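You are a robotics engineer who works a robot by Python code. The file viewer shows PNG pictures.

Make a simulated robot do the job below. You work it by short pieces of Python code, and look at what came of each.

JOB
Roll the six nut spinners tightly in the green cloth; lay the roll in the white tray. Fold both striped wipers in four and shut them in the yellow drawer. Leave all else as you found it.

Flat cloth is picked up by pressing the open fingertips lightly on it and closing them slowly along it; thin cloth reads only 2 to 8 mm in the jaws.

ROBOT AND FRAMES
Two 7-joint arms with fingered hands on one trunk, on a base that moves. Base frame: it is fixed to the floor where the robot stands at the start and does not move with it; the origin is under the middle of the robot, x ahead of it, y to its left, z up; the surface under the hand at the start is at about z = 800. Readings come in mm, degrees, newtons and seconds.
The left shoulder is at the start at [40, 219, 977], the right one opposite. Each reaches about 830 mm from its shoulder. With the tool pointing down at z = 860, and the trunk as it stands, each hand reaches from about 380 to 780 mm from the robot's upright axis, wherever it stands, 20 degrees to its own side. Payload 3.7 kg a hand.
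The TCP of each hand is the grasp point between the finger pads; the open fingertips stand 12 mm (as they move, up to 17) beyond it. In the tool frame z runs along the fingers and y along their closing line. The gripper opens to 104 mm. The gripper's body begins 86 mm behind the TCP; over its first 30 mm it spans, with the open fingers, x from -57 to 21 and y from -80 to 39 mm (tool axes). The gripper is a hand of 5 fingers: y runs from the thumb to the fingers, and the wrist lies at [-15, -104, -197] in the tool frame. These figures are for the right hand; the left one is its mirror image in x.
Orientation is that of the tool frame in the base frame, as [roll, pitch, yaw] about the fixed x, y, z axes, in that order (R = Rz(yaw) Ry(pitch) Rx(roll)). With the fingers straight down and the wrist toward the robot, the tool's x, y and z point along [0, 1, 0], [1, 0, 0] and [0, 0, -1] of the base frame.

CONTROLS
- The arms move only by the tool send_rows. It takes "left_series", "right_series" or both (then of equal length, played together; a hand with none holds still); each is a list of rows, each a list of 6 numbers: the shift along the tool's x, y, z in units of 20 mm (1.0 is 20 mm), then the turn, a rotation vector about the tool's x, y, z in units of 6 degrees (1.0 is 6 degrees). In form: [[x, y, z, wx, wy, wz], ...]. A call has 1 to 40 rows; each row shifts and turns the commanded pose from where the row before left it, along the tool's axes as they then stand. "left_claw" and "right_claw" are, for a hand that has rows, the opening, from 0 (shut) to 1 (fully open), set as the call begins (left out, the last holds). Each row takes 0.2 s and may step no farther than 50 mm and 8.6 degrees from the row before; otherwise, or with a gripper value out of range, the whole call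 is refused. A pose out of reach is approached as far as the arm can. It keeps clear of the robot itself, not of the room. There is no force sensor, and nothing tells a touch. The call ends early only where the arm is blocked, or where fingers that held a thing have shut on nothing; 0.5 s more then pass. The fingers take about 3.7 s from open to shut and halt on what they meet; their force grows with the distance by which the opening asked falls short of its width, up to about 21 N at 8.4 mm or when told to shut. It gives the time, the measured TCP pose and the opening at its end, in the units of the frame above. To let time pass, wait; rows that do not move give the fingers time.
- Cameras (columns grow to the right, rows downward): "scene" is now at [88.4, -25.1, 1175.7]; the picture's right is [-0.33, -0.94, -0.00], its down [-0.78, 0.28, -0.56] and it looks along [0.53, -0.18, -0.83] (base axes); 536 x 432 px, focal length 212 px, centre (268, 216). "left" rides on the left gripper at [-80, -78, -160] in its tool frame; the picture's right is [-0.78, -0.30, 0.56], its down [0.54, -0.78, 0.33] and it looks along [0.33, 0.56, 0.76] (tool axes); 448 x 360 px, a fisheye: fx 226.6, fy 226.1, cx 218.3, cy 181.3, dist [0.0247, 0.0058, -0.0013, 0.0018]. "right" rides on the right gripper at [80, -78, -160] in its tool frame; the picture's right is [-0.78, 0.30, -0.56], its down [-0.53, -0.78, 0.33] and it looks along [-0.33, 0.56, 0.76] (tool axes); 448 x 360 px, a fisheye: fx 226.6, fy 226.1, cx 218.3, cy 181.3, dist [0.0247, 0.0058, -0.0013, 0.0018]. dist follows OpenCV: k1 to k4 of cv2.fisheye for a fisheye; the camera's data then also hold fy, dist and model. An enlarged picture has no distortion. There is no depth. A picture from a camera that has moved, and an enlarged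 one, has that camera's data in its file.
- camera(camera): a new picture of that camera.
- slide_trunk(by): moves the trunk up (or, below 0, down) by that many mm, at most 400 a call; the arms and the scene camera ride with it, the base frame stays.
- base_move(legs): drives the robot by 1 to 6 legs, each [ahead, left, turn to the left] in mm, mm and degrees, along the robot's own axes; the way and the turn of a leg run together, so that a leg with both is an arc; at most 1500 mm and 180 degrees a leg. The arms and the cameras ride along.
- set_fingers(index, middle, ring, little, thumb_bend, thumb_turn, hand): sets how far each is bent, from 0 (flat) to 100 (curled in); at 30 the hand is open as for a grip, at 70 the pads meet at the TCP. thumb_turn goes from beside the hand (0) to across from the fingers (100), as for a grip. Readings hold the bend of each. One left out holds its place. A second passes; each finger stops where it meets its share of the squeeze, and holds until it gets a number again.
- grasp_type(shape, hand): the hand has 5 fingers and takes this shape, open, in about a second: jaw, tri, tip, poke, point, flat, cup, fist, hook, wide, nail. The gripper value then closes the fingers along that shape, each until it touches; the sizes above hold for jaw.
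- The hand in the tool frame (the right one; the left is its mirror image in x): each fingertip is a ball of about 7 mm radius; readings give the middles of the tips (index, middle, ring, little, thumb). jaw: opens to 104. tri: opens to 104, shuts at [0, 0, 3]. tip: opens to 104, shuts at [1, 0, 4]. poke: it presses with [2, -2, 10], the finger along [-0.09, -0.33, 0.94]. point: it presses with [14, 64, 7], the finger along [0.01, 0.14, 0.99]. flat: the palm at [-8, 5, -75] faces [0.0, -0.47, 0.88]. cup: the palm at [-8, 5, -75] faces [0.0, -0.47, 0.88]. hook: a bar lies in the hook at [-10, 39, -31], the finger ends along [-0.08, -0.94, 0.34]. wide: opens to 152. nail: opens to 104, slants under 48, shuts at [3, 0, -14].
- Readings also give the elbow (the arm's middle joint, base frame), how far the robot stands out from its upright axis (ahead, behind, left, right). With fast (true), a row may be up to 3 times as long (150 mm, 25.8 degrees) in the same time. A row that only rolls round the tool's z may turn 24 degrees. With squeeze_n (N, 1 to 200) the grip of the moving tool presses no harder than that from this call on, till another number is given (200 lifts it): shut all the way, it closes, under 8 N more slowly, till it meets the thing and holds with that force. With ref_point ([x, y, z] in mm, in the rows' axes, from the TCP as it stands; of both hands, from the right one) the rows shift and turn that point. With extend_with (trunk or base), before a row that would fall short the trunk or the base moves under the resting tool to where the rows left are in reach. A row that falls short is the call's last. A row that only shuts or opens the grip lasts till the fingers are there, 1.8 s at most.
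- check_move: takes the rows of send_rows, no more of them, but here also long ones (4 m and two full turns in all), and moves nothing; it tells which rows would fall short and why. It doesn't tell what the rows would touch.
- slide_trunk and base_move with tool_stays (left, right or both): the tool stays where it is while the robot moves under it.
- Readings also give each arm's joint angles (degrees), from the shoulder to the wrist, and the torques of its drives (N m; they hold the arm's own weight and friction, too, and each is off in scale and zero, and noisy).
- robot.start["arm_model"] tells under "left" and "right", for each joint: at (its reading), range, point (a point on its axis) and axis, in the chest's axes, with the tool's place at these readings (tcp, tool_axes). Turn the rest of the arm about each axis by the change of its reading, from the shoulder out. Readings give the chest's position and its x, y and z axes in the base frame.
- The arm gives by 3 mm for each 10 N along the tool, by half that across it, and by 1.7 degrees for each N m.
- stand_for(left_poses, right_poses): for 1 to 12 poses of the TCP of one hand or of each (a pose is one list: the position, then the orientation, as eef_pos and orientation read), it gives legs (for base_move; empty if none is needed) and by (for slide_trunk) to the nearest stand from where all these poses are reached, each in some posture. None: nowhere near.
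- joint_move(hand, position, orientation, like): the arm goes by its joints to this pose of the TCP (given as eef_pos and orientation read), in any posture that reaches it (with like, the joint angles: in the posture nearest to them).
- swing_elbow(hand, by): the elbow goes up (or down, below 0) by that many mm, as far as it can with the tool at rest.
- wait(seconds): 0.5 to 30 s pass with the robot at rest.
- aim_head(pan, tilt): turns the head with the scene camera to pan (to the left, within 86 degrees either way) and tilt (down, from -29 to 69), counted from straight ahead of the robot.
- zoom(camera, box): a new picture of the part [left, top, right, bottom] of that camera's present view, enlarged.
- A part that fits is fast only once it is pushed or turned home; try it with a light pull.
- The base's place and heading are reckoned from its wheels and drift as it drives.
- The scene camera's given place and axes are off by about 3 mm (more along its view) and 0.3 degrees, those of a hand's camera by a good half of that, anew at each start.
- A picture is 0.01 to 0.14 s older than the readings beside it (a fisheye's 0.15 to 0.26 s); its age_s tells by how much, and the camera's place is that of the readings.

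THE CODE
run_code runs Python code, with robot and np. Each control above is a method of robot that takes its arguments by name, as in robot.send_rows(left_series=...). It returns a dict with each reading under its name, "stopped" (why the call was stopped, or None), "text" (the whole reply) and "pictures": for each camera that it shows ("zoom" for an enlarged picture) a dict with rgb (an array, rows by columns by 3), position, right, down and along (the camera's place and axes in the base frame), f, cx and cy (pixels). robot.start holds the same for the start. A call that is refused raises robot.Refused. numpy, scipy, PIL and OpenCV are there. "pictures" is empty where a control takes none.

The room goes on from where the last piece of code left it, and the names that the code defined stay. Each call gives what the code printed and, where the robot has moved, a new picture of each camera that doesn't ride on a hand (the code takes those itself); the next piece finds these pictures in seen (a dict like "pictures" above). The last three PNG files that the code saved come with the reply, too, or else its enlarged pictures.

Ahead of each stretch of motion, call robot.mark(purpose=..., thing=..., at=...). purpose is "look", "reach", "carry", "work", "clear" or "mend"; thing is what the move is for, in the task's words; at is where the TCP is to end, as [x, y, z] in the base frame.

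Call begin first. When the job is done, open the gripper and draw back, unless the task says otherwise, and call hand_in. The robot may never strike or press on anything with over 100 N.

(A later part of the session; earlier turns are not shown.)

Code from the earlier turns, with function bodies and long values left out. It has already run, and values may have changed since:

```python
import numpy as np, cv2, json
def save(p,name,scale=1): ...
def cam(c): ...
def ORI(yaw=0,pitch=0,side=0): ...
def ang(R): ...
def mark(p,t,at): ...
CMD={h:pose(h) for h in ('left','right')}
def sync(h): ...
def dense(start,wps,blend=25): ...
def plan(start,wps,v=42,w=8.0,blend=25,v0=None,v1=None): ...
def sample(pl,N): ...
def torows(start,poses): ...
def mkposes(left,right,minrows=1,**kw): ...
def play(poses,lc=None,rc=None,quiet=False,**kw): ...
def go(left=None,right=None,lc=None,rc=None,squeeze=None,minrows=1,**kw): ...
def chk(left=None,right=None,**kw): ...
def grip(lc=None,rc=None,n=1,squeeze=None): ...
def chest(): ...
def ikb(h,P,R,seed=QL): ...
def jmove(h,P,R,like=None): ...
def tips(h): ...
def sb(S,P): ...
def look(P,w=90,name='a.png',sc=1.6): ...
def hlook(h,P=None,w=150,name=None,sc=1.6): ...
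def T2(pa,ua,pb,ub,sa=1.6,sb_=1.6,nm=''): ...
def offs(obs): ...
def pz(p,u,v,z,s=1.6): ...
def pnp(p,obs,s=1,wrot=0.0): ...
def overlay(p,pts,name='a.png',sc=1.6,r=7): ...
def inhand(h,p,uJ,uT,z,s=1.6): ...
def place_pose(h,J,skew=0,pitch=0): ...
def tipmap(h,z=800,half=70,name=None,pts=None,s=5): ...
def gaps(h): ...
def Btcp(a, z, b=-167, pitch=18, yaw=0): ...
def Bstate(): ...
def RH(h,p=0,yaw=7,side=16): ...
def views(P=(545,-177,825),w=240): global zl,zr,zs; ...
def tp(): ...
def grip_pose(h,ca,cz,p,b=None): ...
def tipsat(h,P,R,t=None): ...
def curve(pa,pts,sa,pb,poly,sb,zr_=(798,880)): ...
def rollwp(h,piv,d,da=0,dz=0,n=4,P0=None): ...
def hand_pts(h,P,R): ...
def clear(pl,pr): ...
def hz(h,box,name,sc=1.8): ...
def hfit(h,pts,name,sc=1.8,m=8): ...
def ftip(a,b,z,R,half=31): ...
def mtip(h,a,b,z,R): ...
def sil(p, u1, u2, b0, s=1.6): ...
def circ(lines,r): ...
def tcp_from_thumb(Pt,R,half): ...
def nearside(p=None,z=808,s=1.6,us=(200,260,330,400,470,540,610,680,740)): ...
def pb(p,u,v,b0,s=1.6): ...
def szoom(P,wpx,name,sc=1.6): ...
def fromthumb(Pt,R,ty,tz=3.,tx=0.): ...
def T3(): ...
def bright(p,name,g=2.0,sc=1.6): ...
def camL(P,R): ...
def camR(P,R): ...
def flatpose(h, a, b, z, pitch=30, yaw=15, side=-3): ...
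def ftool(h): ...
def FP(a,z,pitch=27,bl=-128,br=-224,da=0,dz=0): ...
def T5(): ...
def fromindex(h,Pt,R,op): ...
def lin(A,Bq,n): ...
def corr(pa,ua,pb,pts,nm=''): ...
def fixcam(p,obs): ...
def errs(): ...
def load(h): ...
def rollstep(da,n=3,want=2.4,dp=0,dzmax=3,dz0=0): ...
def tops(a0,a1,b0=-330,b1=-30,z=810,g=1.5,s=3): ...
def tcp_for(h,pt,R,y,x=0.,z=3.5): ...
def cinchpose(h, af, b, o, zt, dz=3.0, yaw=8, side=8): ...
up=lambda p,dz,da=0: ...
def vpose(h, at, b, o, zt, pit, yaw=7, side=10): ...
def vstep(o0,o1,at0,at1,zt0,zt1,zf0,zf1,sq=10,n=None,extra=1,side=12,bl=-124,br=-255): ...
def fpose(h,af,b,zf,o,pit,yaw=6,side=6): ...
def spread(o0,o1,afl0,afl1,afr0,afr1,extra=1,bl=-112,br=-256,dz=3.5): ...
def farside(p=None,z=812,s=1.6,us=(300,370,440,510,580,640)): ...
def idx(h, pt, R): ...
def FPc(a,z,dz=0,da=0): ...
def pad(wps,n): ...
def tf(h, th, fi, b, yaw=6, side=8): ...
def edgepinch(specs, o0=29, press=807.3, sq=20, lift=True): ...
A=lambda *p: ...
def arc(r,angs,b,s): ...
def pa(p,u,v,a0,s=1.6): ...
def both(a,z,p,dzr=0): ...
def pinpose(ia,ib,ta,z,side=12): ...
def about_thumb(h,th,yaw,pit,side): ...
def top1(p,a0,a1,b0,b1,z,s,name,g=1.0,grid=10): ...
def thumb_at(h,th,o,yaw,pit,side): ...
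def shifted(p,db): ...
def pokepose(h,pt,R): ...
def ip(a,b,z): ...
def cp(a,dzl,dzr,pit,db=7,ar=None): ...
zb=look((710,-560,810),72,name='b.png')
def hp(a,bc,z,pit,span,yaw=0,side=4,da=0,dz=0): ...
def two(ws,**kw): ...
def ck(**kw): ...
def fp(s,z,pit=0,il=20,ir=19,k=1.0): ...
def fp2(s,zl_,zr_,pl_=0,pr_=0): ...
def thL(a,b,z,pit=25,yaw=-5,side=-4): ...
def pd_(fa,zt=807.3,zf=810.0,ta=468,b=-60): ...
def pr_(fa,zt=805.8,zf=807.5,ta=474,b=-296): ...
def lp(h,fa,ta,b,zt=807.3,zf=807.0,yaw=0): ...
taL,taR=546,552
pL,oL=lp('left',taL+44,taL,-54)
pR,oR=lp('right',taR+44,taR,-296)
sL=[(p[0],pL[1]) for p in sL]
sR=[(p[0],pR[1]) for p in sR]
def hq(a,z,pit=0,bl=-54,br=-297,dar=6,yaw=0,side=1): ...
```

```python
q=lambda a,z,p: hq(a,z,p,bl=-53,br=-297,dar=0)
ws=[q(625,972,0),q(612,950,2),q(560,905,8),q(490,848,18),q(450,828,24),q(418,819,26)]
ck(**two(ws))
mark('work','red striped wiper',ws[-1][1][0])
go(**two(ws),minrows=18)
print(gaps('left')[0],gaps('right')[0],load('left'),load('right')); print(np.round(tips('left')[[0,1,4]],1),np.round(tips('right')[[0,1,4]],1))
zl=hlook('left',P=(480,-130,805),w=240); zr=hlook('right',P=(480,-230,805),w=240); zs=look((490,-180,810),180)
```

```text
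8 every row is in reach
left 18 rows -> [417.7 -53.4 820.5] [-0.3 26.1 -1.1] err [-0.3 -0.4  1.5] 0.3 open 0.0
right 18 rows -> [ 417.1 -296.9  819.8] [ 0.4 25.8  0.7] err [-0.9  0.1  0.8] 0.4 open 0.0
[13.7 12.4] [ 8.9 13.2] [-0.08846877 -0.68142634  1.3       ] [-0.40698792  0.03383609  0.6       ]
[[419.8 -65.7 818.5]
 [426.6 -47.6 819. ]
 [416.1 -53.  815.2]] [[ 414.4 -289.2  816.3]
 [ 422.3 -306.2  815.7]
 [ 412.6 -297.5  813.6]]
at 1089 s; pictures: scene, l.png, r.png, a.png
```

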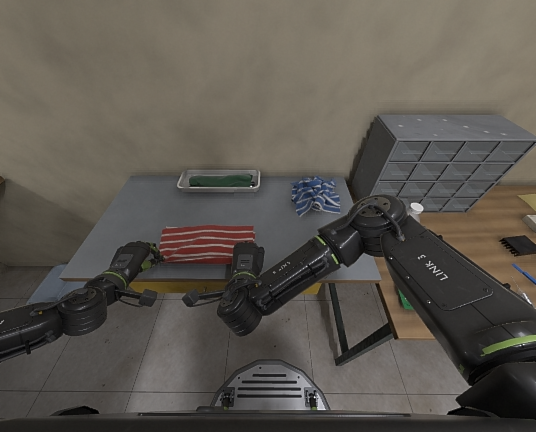

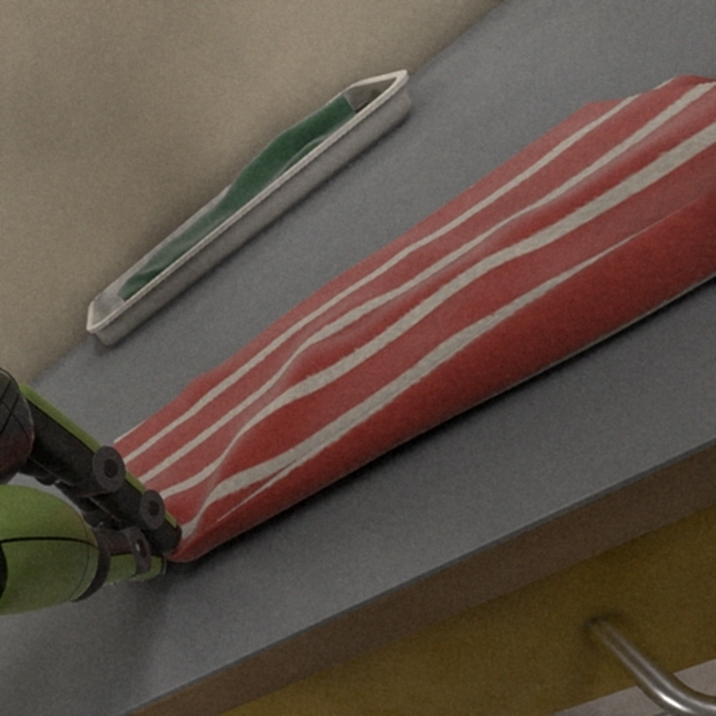

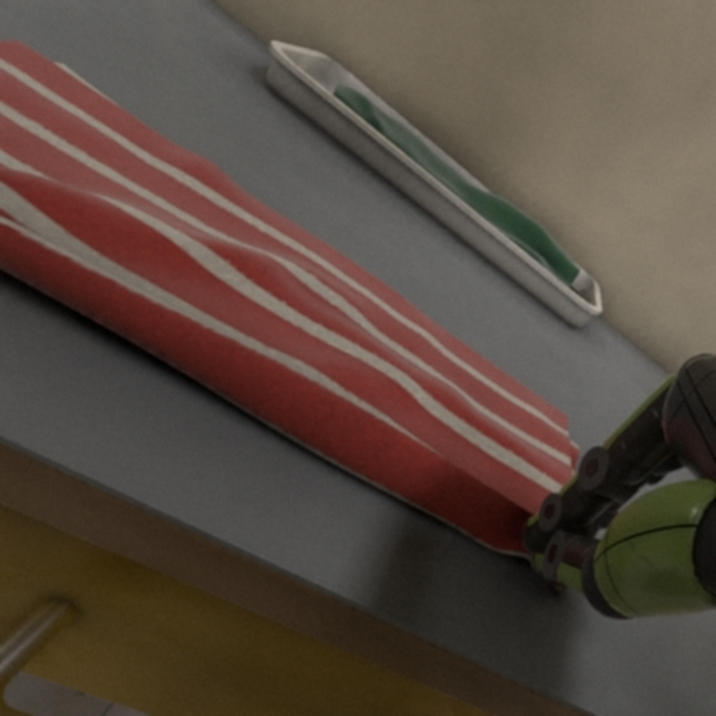

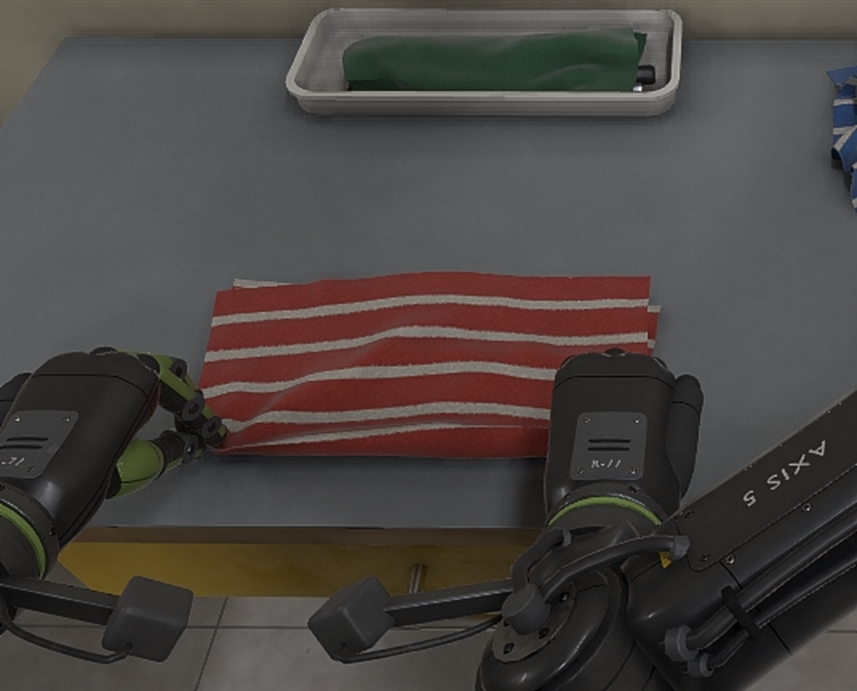

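```python
zs=look((490,-180,810),130,name='a.png')
top1(zs,380,600,-360,-10,803,2.6,'t1.png',g=1.2,grid=20)
zr=hlook('right',P=(450,-300,805),w=100)
```

```text
at 1089 s; pictures: a.png, t1.png, r.png
```

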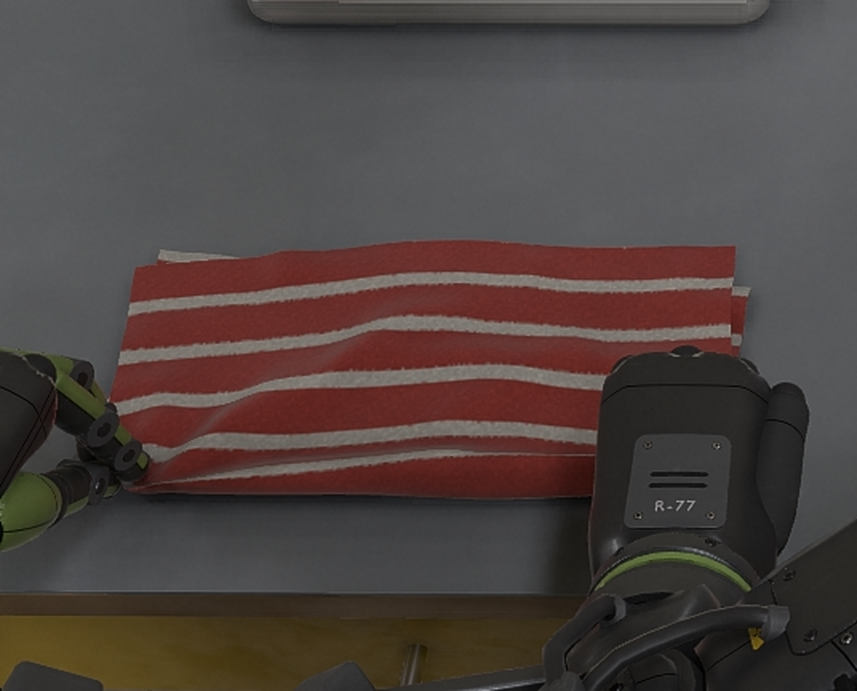

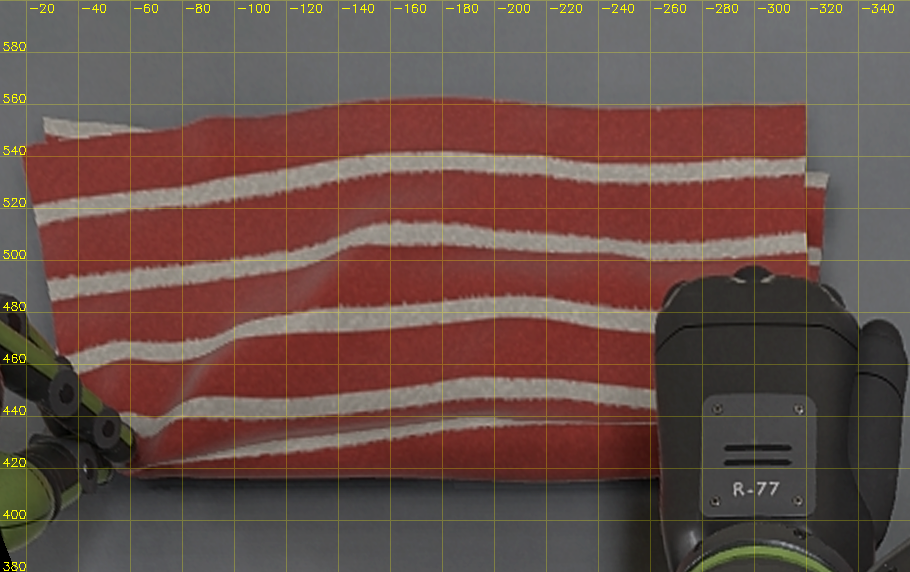

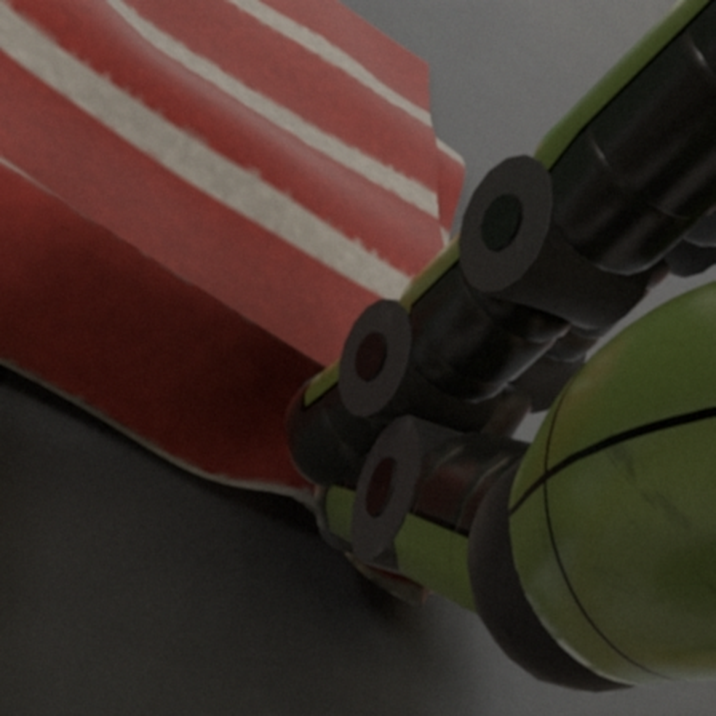

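```python
mark('clear','red striped wiper',(415,-297,845))
pc=CMD['right']
go(right=[(A(420,-297,823),ORI(0,20,1))],rc=30,minrows=5)
go(right=[(A(424,-297,846),ORI(0,4,1))],minrows=3)
print(gaps('right')[0])
zr=hlook('right',P=(450,-290,810),w=150); zl=hlook('left',P=(430,-300,815),w=75); zs=look((470,-280,810),70)
```

```text
right 5 rows -> [ 419.7 -297.4  823. ] [-0.  20.1  0.9] err [-0.3 -0.4  0. ] 0.2 open 30.8
right 3 rows -> [ 423.8 -297.3  846.2] [-0.   3.9  0.8] err [-0.2 -0.3  0.2] 0.2 open 30.8
[46.5 46.1]
at 1092 s; pictures: scene, r.png, l.png, a.png
```

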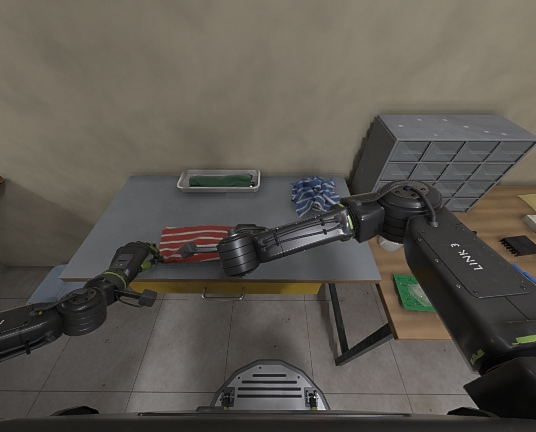

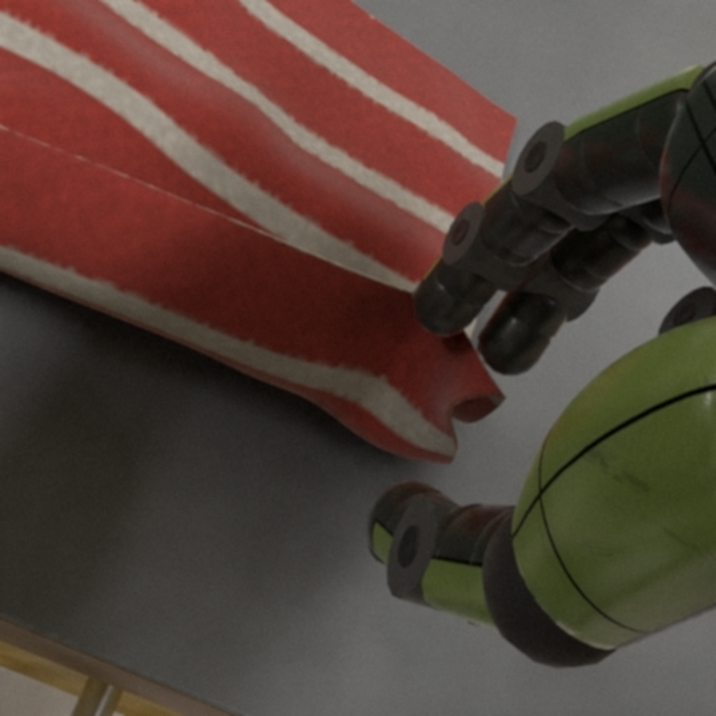

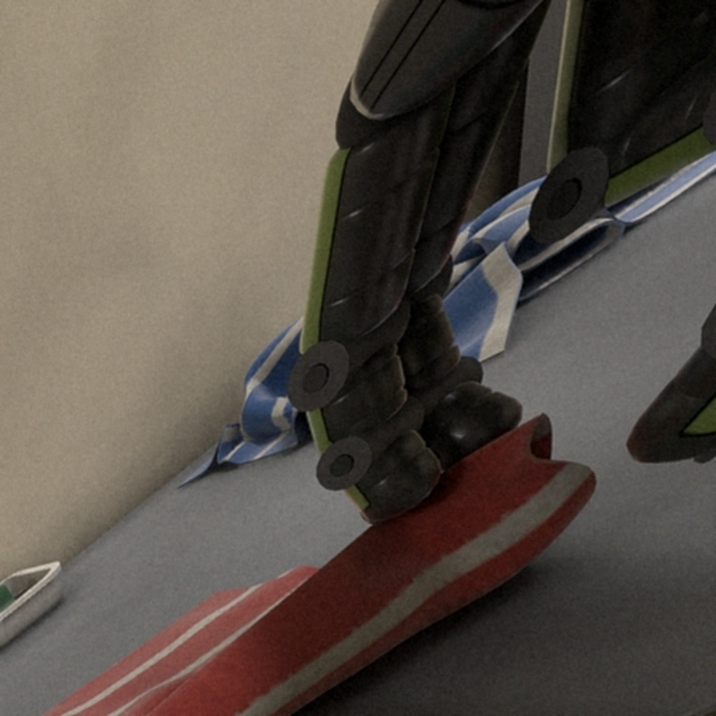

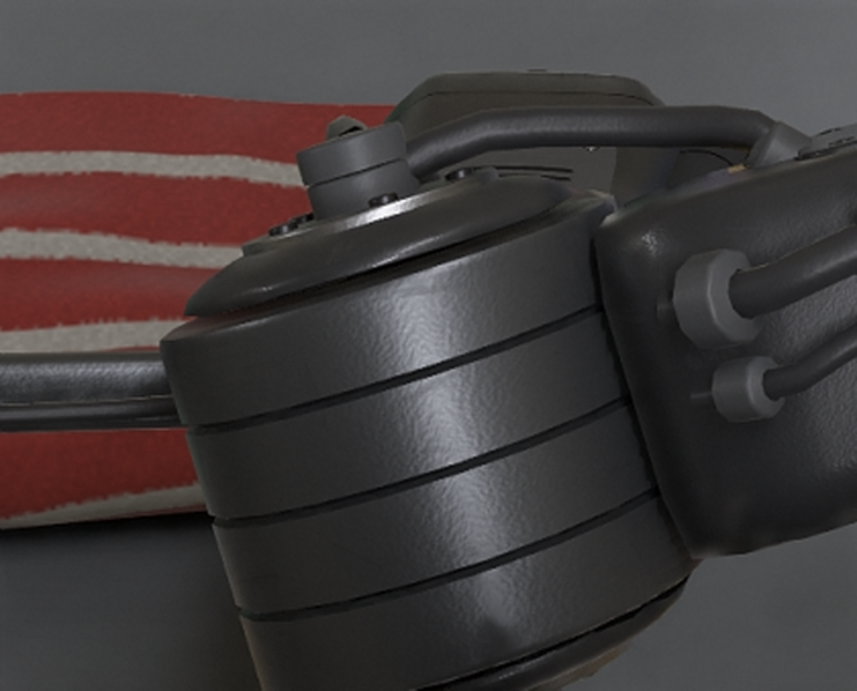

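```python
zr_=shifted(zr,-9)
T2(zr_,(503,398),zl,(543,414),nm='S6 lobe end')
T2(zr_,(455,445),zl,(592,474),nm='S5 lobe end')
T2(zr_,(453,412),zl,(548,458),nm='notch')
corr(zl,(430,480),zr_,[(470,325),(415,292),(280,240),(130,180),(0,127)],'ridge')
corr(zl,(320,568),zr_,[(470,325),(415,292),(280,240),(130,180),(0,127)],'ridge')
corr(zl,(440,570),zr_,[(455,445),(420,430),(380,392),(300,372),(200,340),(100,300)],'S5')
print(np.round(tips('right')[[0,1,4]],1))
```

```text
S6 lobe end [ 434.7 -315.2  845. ] [0.6 0.6]
S5 lobe end [ 429.  -318.5  825.5] [1. 1.]
notch [ 429.9 -310.   836.4] [0.5 0.5]
ridge [ 447.8 -303.6  841.2] 0.1 [464. 322.]
ridge [ 444.  -271.3  839.3] 0.2 [327. 258.]
S5 [ 429.5 -287.9  824.1] 0.1 [336. 381.]
[[ 446.  -288.   843.7]
 [ 445.6 -305.7  843.7]
 [ 400.5 -296.8  841.5]]
at 1092 s; pictures: none, as the robot has not moved
```

```python
mark('mend','red striped wiper',(439,-294,829))
pR=(A(439,-294,830),ORI(0,0,1))
go(right=[(A(438,-294,848),ORI(0,2,1)),pR],minrows=4)
play({'right':[pR]*7},rc=0,squeeze_n=20)
print(gaps('right'))
zr=hlook('right',P=(440,-290,825),w=130); zl=hlook('left',P=(435,-300,825),w=75)
```

```text
right 4 rows -> [ 439.3 -294.2  830.5] [-0.1  0.   0.9] err [ 0.3 -0.2  0.5] 0.1 open 30.8
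right 7 rows -> [ 439.1 -294.2  830.3] [-0.1  0.   0.8] err [ 0.1 -0.2  0.3] 0.2 open 0.0
(array([9.9, 9.3]), [[9.7, 1.5, 4.5], [-8.7, -1.8, 2.5], [0.6, -1.9, 2.5]])
at 1096 s; pictures: scene, r.png, l.png
```

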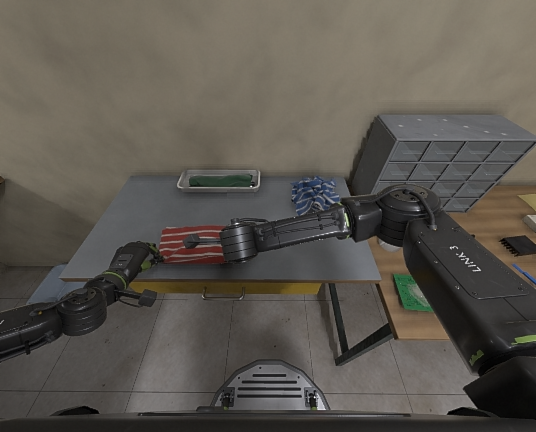

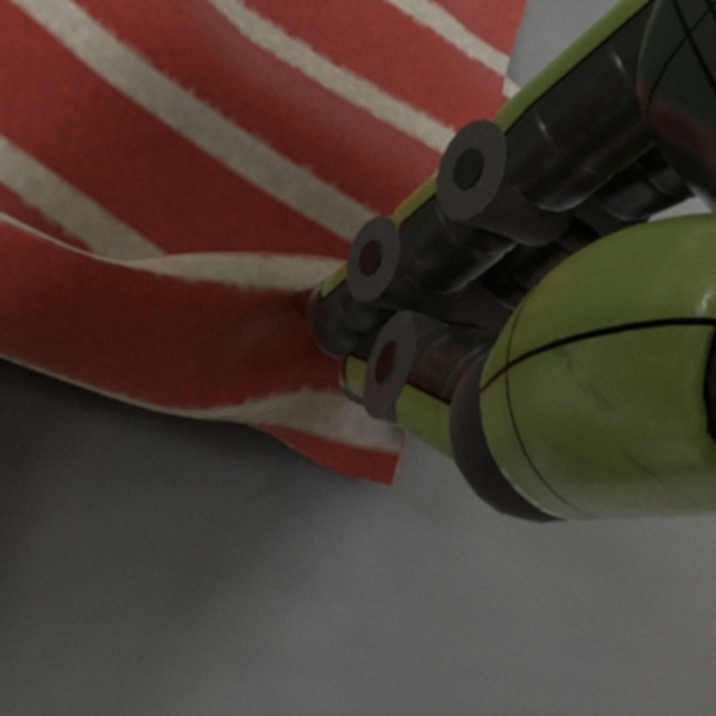

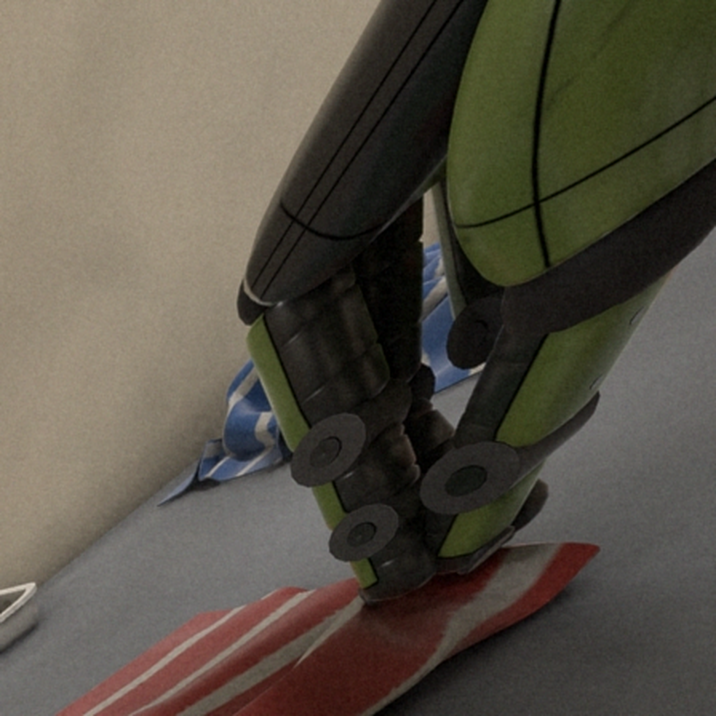

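```python
go(right=[(A(441,-294,842),ORI(0,0,1))],rc=48,minrows=8)
zr=hlook('right',P=(450,-280,810),w=170); zl=hlook('left',P=(435,-290,812),w=75)
top1(shifted(zr,-9),380,580,-350,-150,803,3.5,'t2.png',g=1.3,grid=20)
```

```text
right 8 rows -> [ 440.4 -293.9  842.1] [-0.1  0.   0.8] err [-0.6  0.1  0.1] 0.2 open 48.4
at 1100 s; pictures: scene, r.png, l.png, t2.png
```

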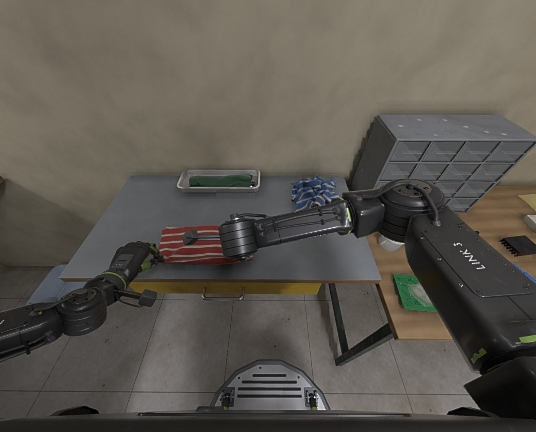

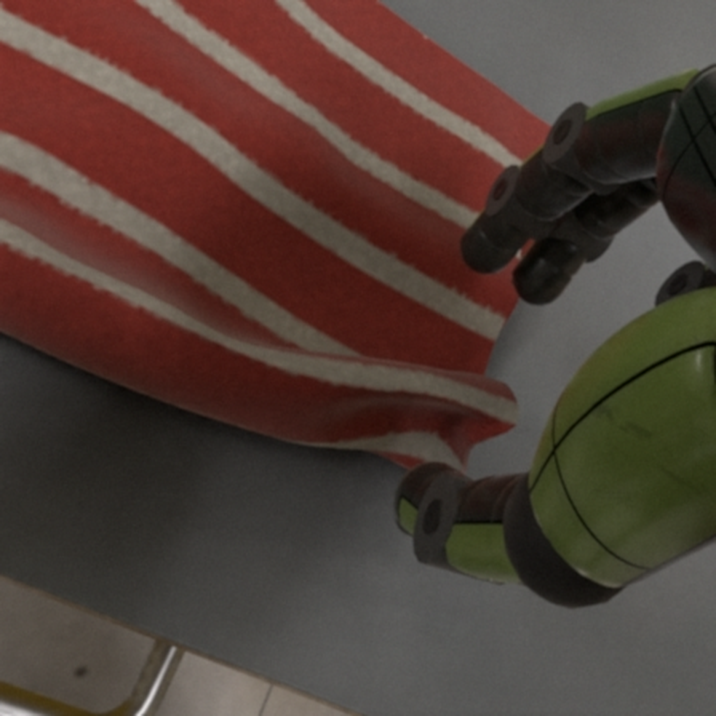

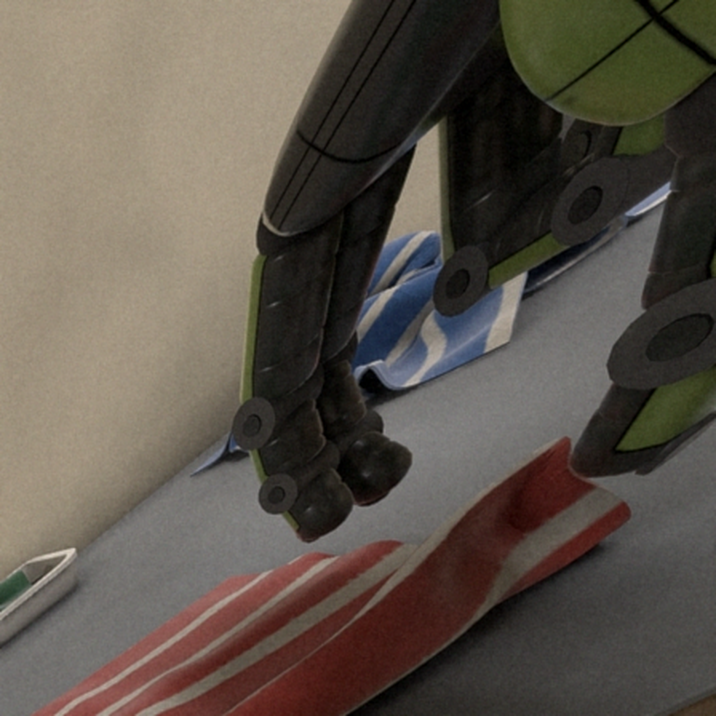

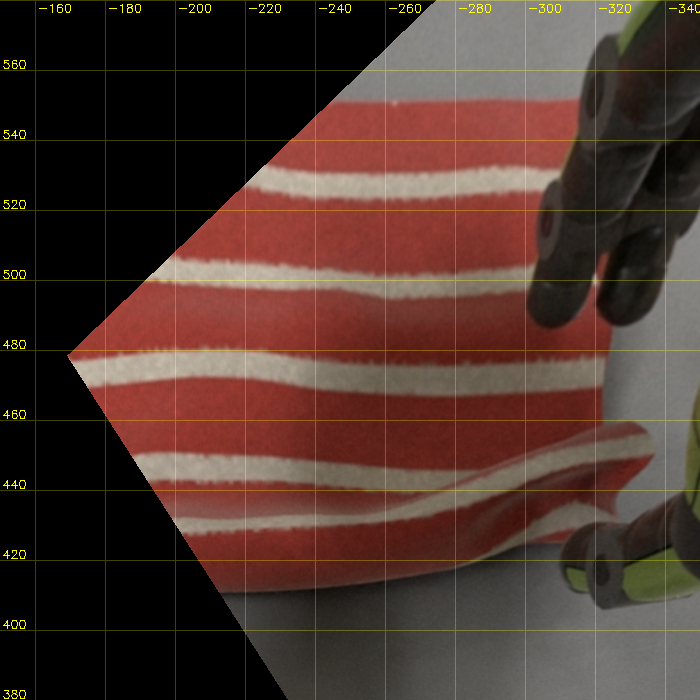

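```python
zr_=shifted(zr,-9)
T2(zr_,(516,415),zl,(568,437),nm='S6 lobe end')
corr(zl,(480,510),zr_,[(515,405),(440,378),(340,362),(250,345),(130,290),(0,228)],'ridge')
corr(zl,(420,565),zr_,[(515,405),(440,378),(340,362),(250,345),(130,290),(0,228)],'ridge')
pR=(A(434,-292,820),ORI(0,-4,1))
go(right=[(A(437,-292,836),ORI(0,-2,1)),pR],minrows=3)
print(np.round(tips('right')[[0,1,4]],1))
play({'right':[pR]*10},rc=0,squeeze_n=20)
print(gaps('right'))
zr=hlook('right',P=(440,-290,825),w=130); zl=hlook('left',P=(435,-300,825),w=75)
```

```text
S6 lobe end [ 438.6 -321.5  831.4] [2.1 2.1]
ridge [ 444.6 -311.8  821.7] 0.1 [474. 390.]
ridge [ 440.4 -292.4  818.9] 0.1 [400. 372.]
right 3 rows -> [ 433.5 -292.4  820.1] [-0.1 -3.8  1.1] err [-0.5 -0.4  0.1] 0.2 open 48.4
[[ 464.2 -283.7  813.1]
 [ 464.9 -300.2  814.4]
 [ 401.9 -292.9  819.3]]
right 10 rows -> [ 433.5 -292.5  820.2] [-0.1 -3.8  1.1] err [-0.5 -0.5  0.2] 0.2 open 0.0
(array([14.7, 12.9]), [[11.0, -1.0, 2.3], [-9.6, 2.5, 4.5], [-1.9, -7.8, 3.9]])
at 1106 s; pictures: scene, r.png, l.png
```

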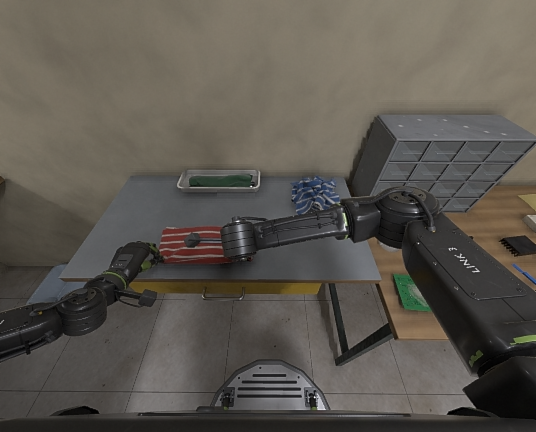

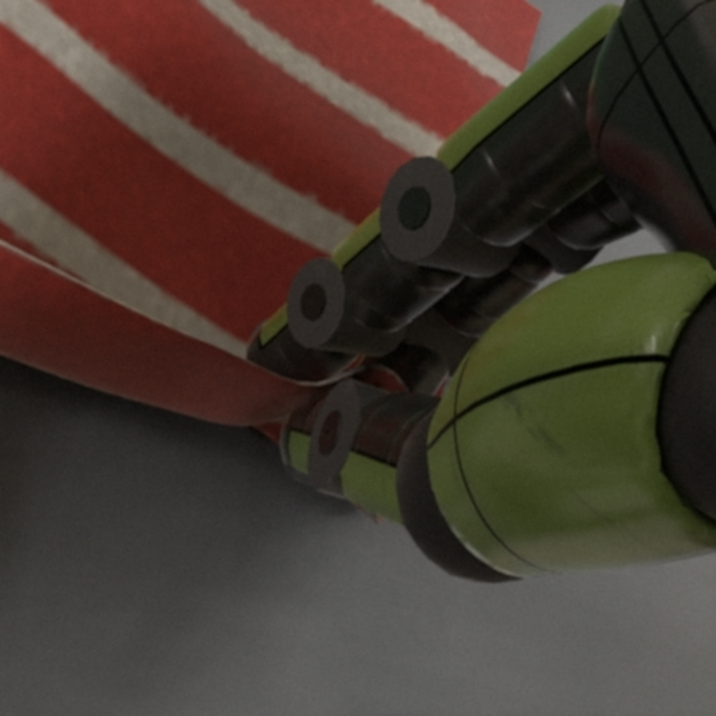

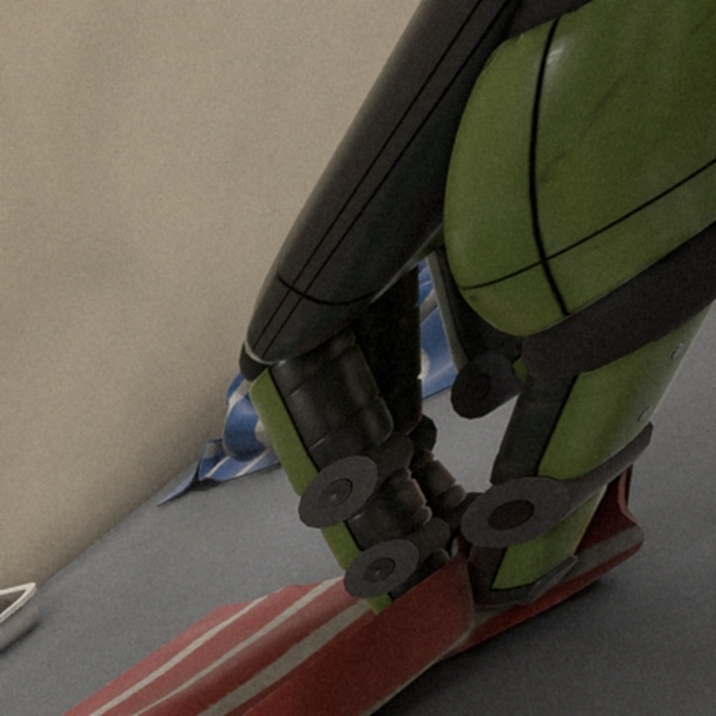

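```python
mark('work','red striped wiper',(420,-293,819))
q=lambda a,z,p: hq(a,z,p,bl=-53,br=-293,dar=0)
ws=[(hq(450,860,14,bl=-53,br=-292,dar=6)[0],hq(450,860,2,bl=-53,br=-292,dar=6)[1]),q(520,940,2),q(575,975,0)]
go(**two(ws),minrows=9)
print(gaps('left')[0],gaps('right')[0])
zs=look((575,-180,890),150,name='b.png')
ws=[q(570,950,2),q(530,905,8),q(470,848,18),q(440,828,24),q(418,819,26)]
go(**two(ws),minrows=14)
print(gaps('left')[0],gaps('right')[0],load('left'),load('right'))
zs=look((490,-180,810),130,name='a.png')
top1(zs,380,600,-360,-10,803,2.6,'t1.png',g=1.2,grid=20)
```

```text
left 9 rows -> [574.9 -52.8 975.7] [-0.3  0.1 -0.8] err [-0.1  0.2  0.7] 0.4 open 0.0
right 9 rows -> [ 575.  -292.5  974.9] [-0.1  0.1  1.2] err [-0.   0.5 -0.1] 0.2 open 0.0
[13.4 13.6] [14.7 12.9]
left 14 rows -> [417.1 -52.5 819.5] [ 0.1 25.8 -1. ] err [-0.9  0.5  0.5] 0.2 open 0.0
right 14 rows -> [ 417.5 -293.4  819.2] [ 0.2 25.8  1.2] err [-0.5 -0.4  0.2] 0.4 open 0.0
[13.5 13.6] [14.7 12.9] [-0.67574152  0.2046384   0.3       ] [-4.01732141e-02 -4.84002665e-01  4.54636329e-14]
at 1112 s; pictures: scene, b.png, a.png, t1.png
```

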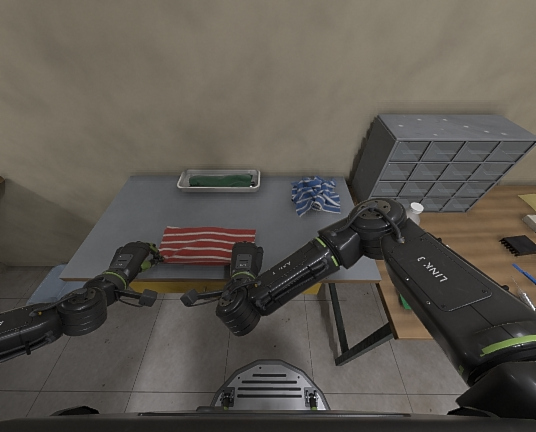

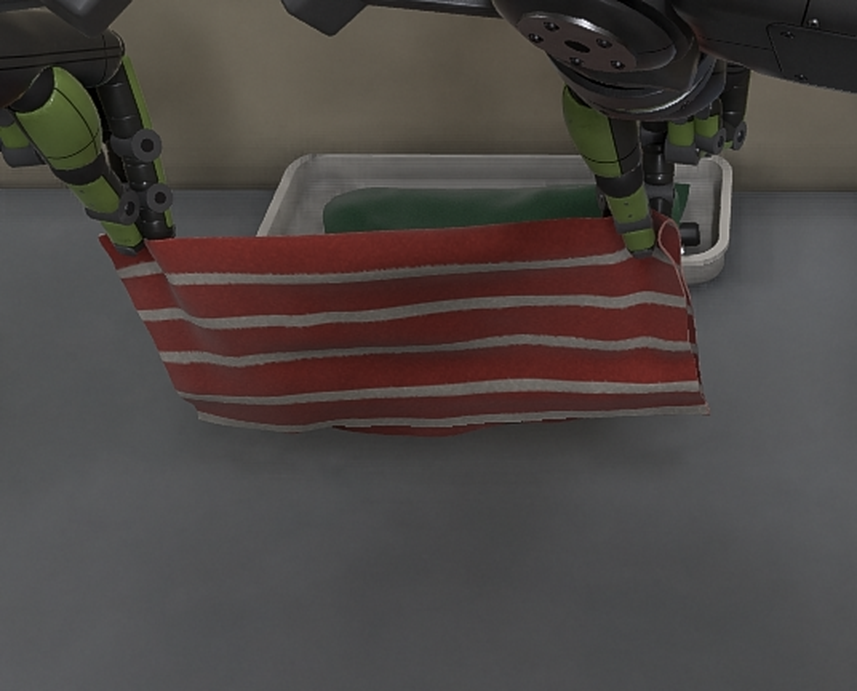

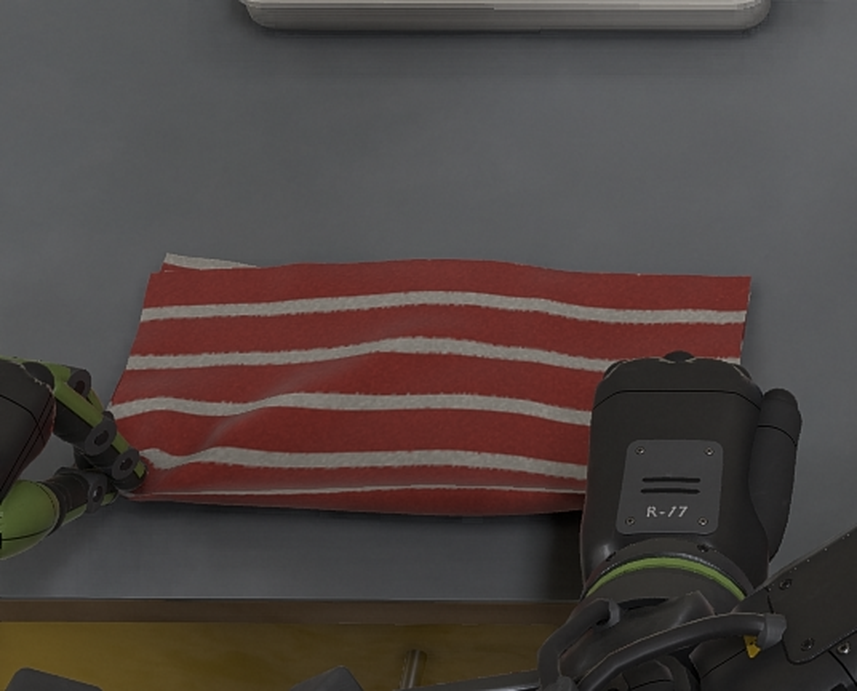

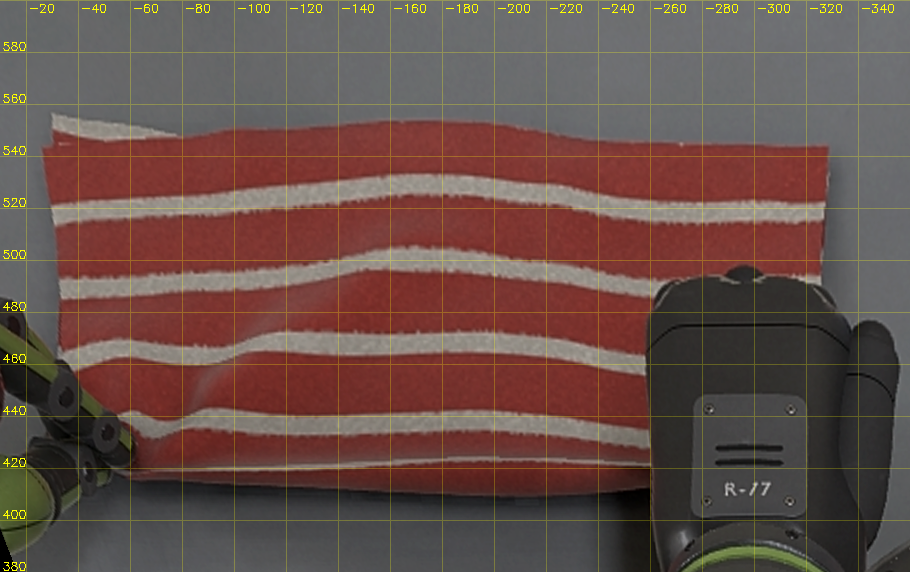

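```python
mark('clear','red striped wiper',(412,-293,860))
go(**two([q(420,823,20)]),lc=34,rc=34,minrows=6)
go(**two([q(410,838,14),q(408,866,8)]),minrows=4)
zs=look((490,-180,810),130,name='a.png')
zl=hlook('left',P=(450,-100,810),w=200); zr=hlook('right',P=(450,-260,810),w=200)
```

```text
left 6 rows -> [419.  -52.6 824. ] [ 0.2 20.2 -1.3] err [-1.   0.4  1. ] 0.3 open 34.7
right 6 rows -> [ 419.9 -293.9  823.2] [-0.  20.2  0.7] err [-0.1 -0.9  0.2] 0.3 open 34.3
left 4 rows -> [407.4 -52.6 867.4] [ 0.2  7.9 -0.9] err [-0.6  0.4  1.4] 0.2 open 34.7
right 4 rows -> [ 407.4 -294.   866.5] [-0.1  8.1  0.9] err [-0.6 -1.   0.5] 0.2 open 34.3
at 1114 s; pictures: scene, a.png, l.png, r.png
```

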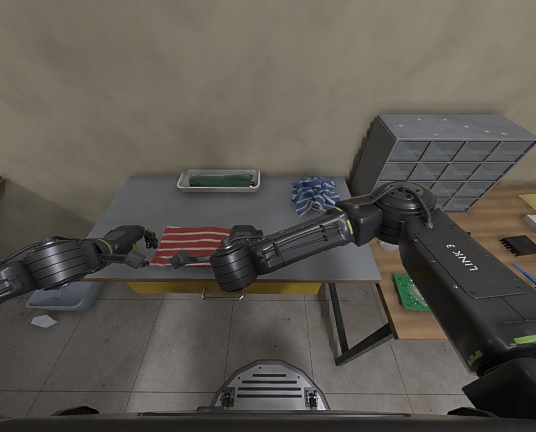

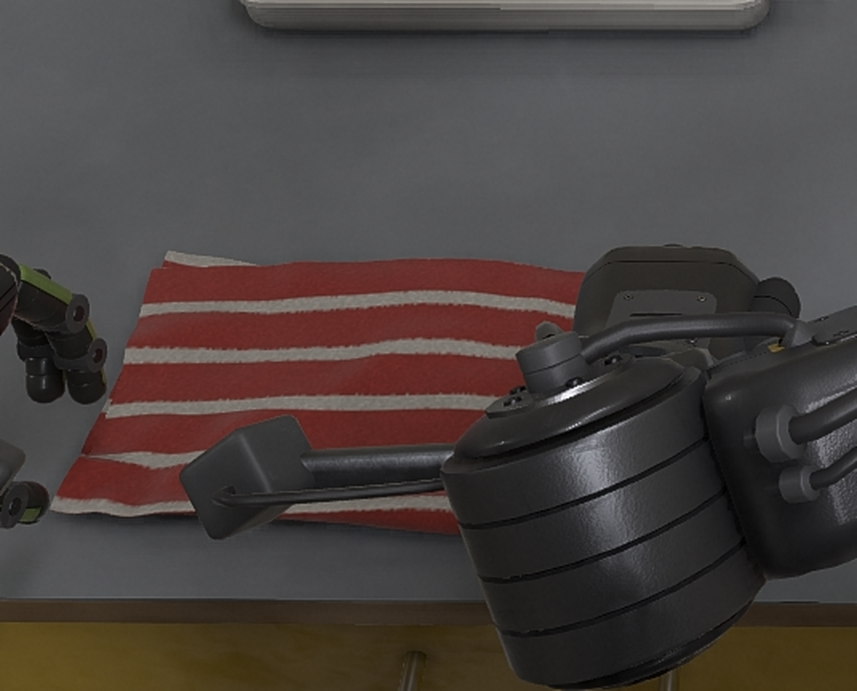

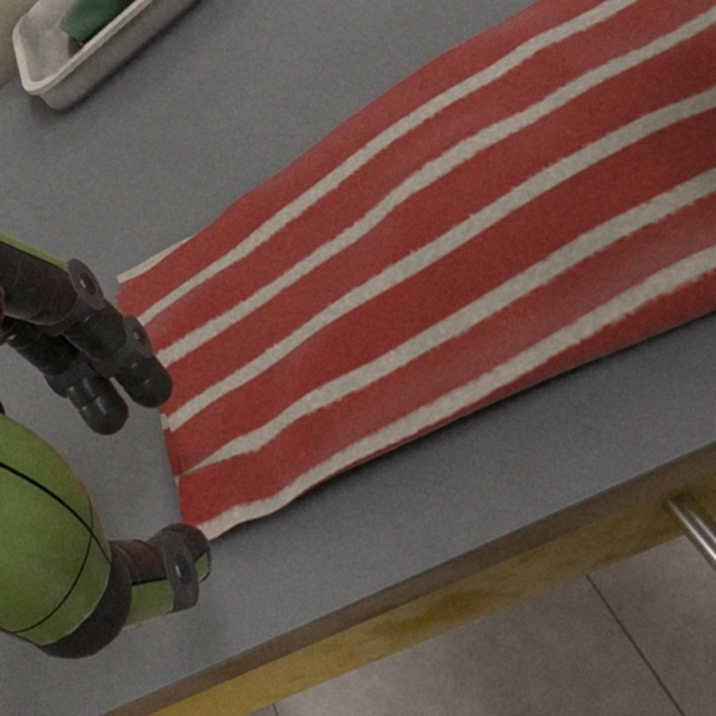

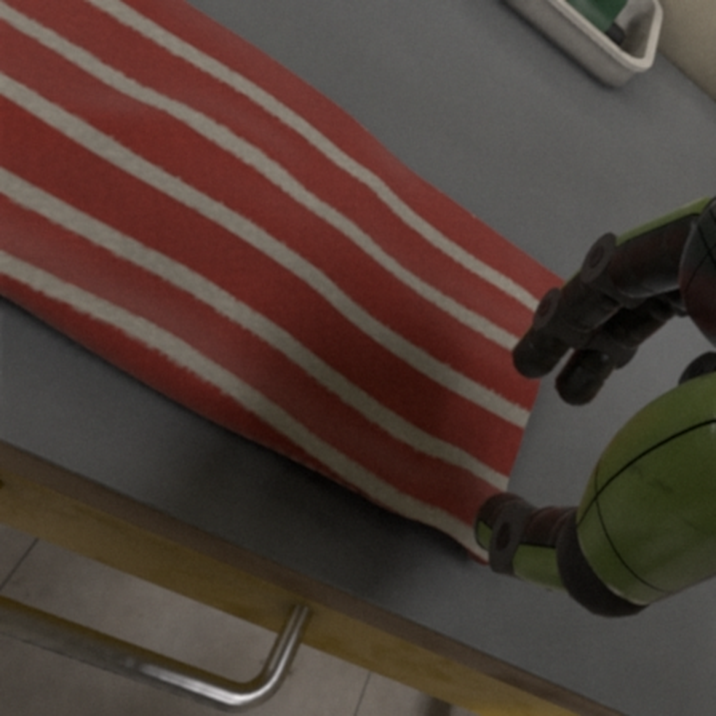

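```python
top1(zb,570,840,-690,-420,803,3.3,'t1.png',g=1.2,grid=20)
print(pz(zb,218,626,802),pz(zb,702,580,802))
for sl,yl in [(-12,-8),(-8,-8),(-4,-10)]:
    pl=(A(612,-485,811),ORI(yl,0,sl)); pr=(A(630,-604,811),ORI(4,0,6)); print(clear(pl,pr))
```

```text
[ 599.12718241 -480.76405973  802.        ] [ 618.13405077 -626.43078099  802.        ]
-19.46959576211136
-27.407884330335055
-28.176527299119677
at 1114 s; pictures: t1.png
```

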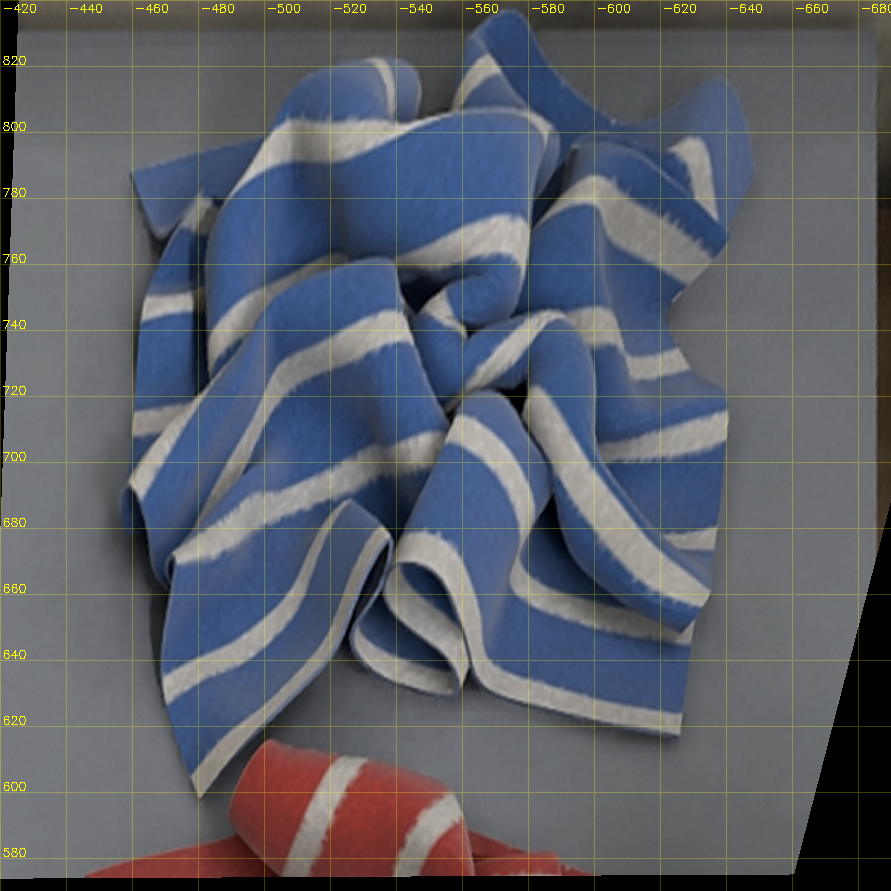

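```python
zc=look((620,-740,880),150,name='a.png')
zrr=hlook('right',P=(560,-740,880),w=150)
```

```text
at 1114 s; pictures: a.png, r.png
```

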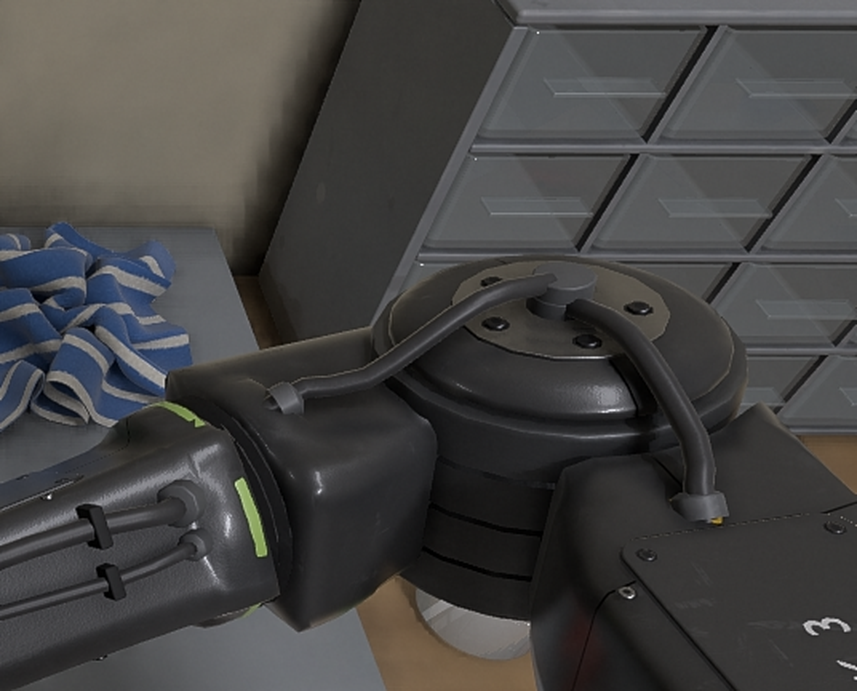

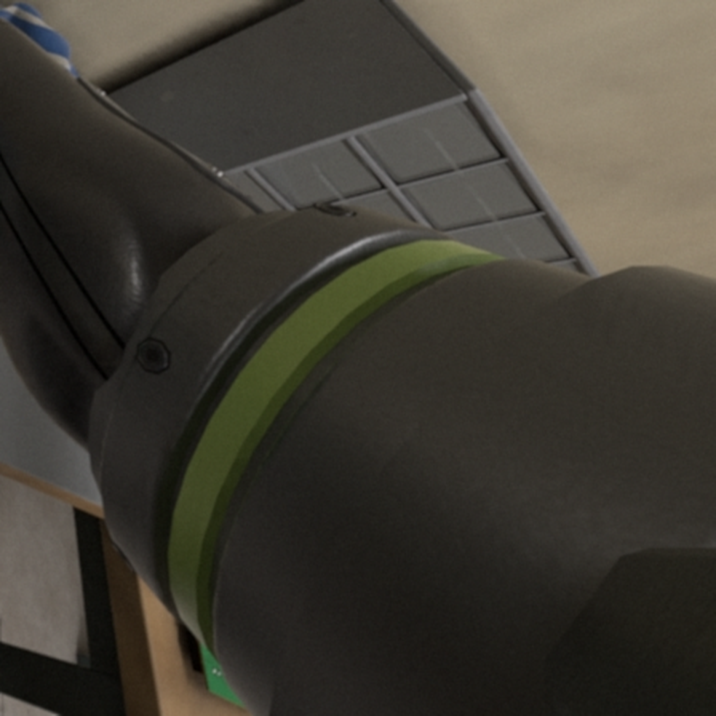

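```python
T2(zc,(515,22),shifted(zrr,-9),(470,92),nm='cabinet top front left')
print('bottom back',pz(zc,259,276,780),pz(zc,259,276,760))
S=cam('scene'); save(S,'s.png',1.6)
for z in (760,780,800): print(z,'bottle base',pz(S,391*1.6,243*1.6,z),'cab corner',pz(S,363*1.6,211*1.6,z))
for z in (900,920,940): print(z,'cap',pz(S,416*1.6,206*1.6,z))
```

```text
cabinet top front left [ 680.2 -738.  1046.4] [2. 2.]
bottom back [ 804.65452215 -718.11619055  780.        ] [ 828.82388305 -730.17279919  760.        ]
760 bottle base [ 523.38811378 -786.94202626  760.        ] cab corner [ 672.17371165 -735.36296305  760.        ]
780 bottle base [ 509.46311878 -772.98136841  780.        ] cab corner [ 653.25842325 -723.13227546  780.        ]
800 bottle base [ 495.53812379 -759.02071055  800.        ] cab corner [ 634.34313485 -710.90158786  800.        ]
900 cap [ 562.01379328 -816.47661558  900.        ]
920 cap [ 542.12339637 -796.93808378  920.        ]
940 cap [ 522.23299947 -777.39955197  940.        ]
at 1114 s; pictures: s.png
```

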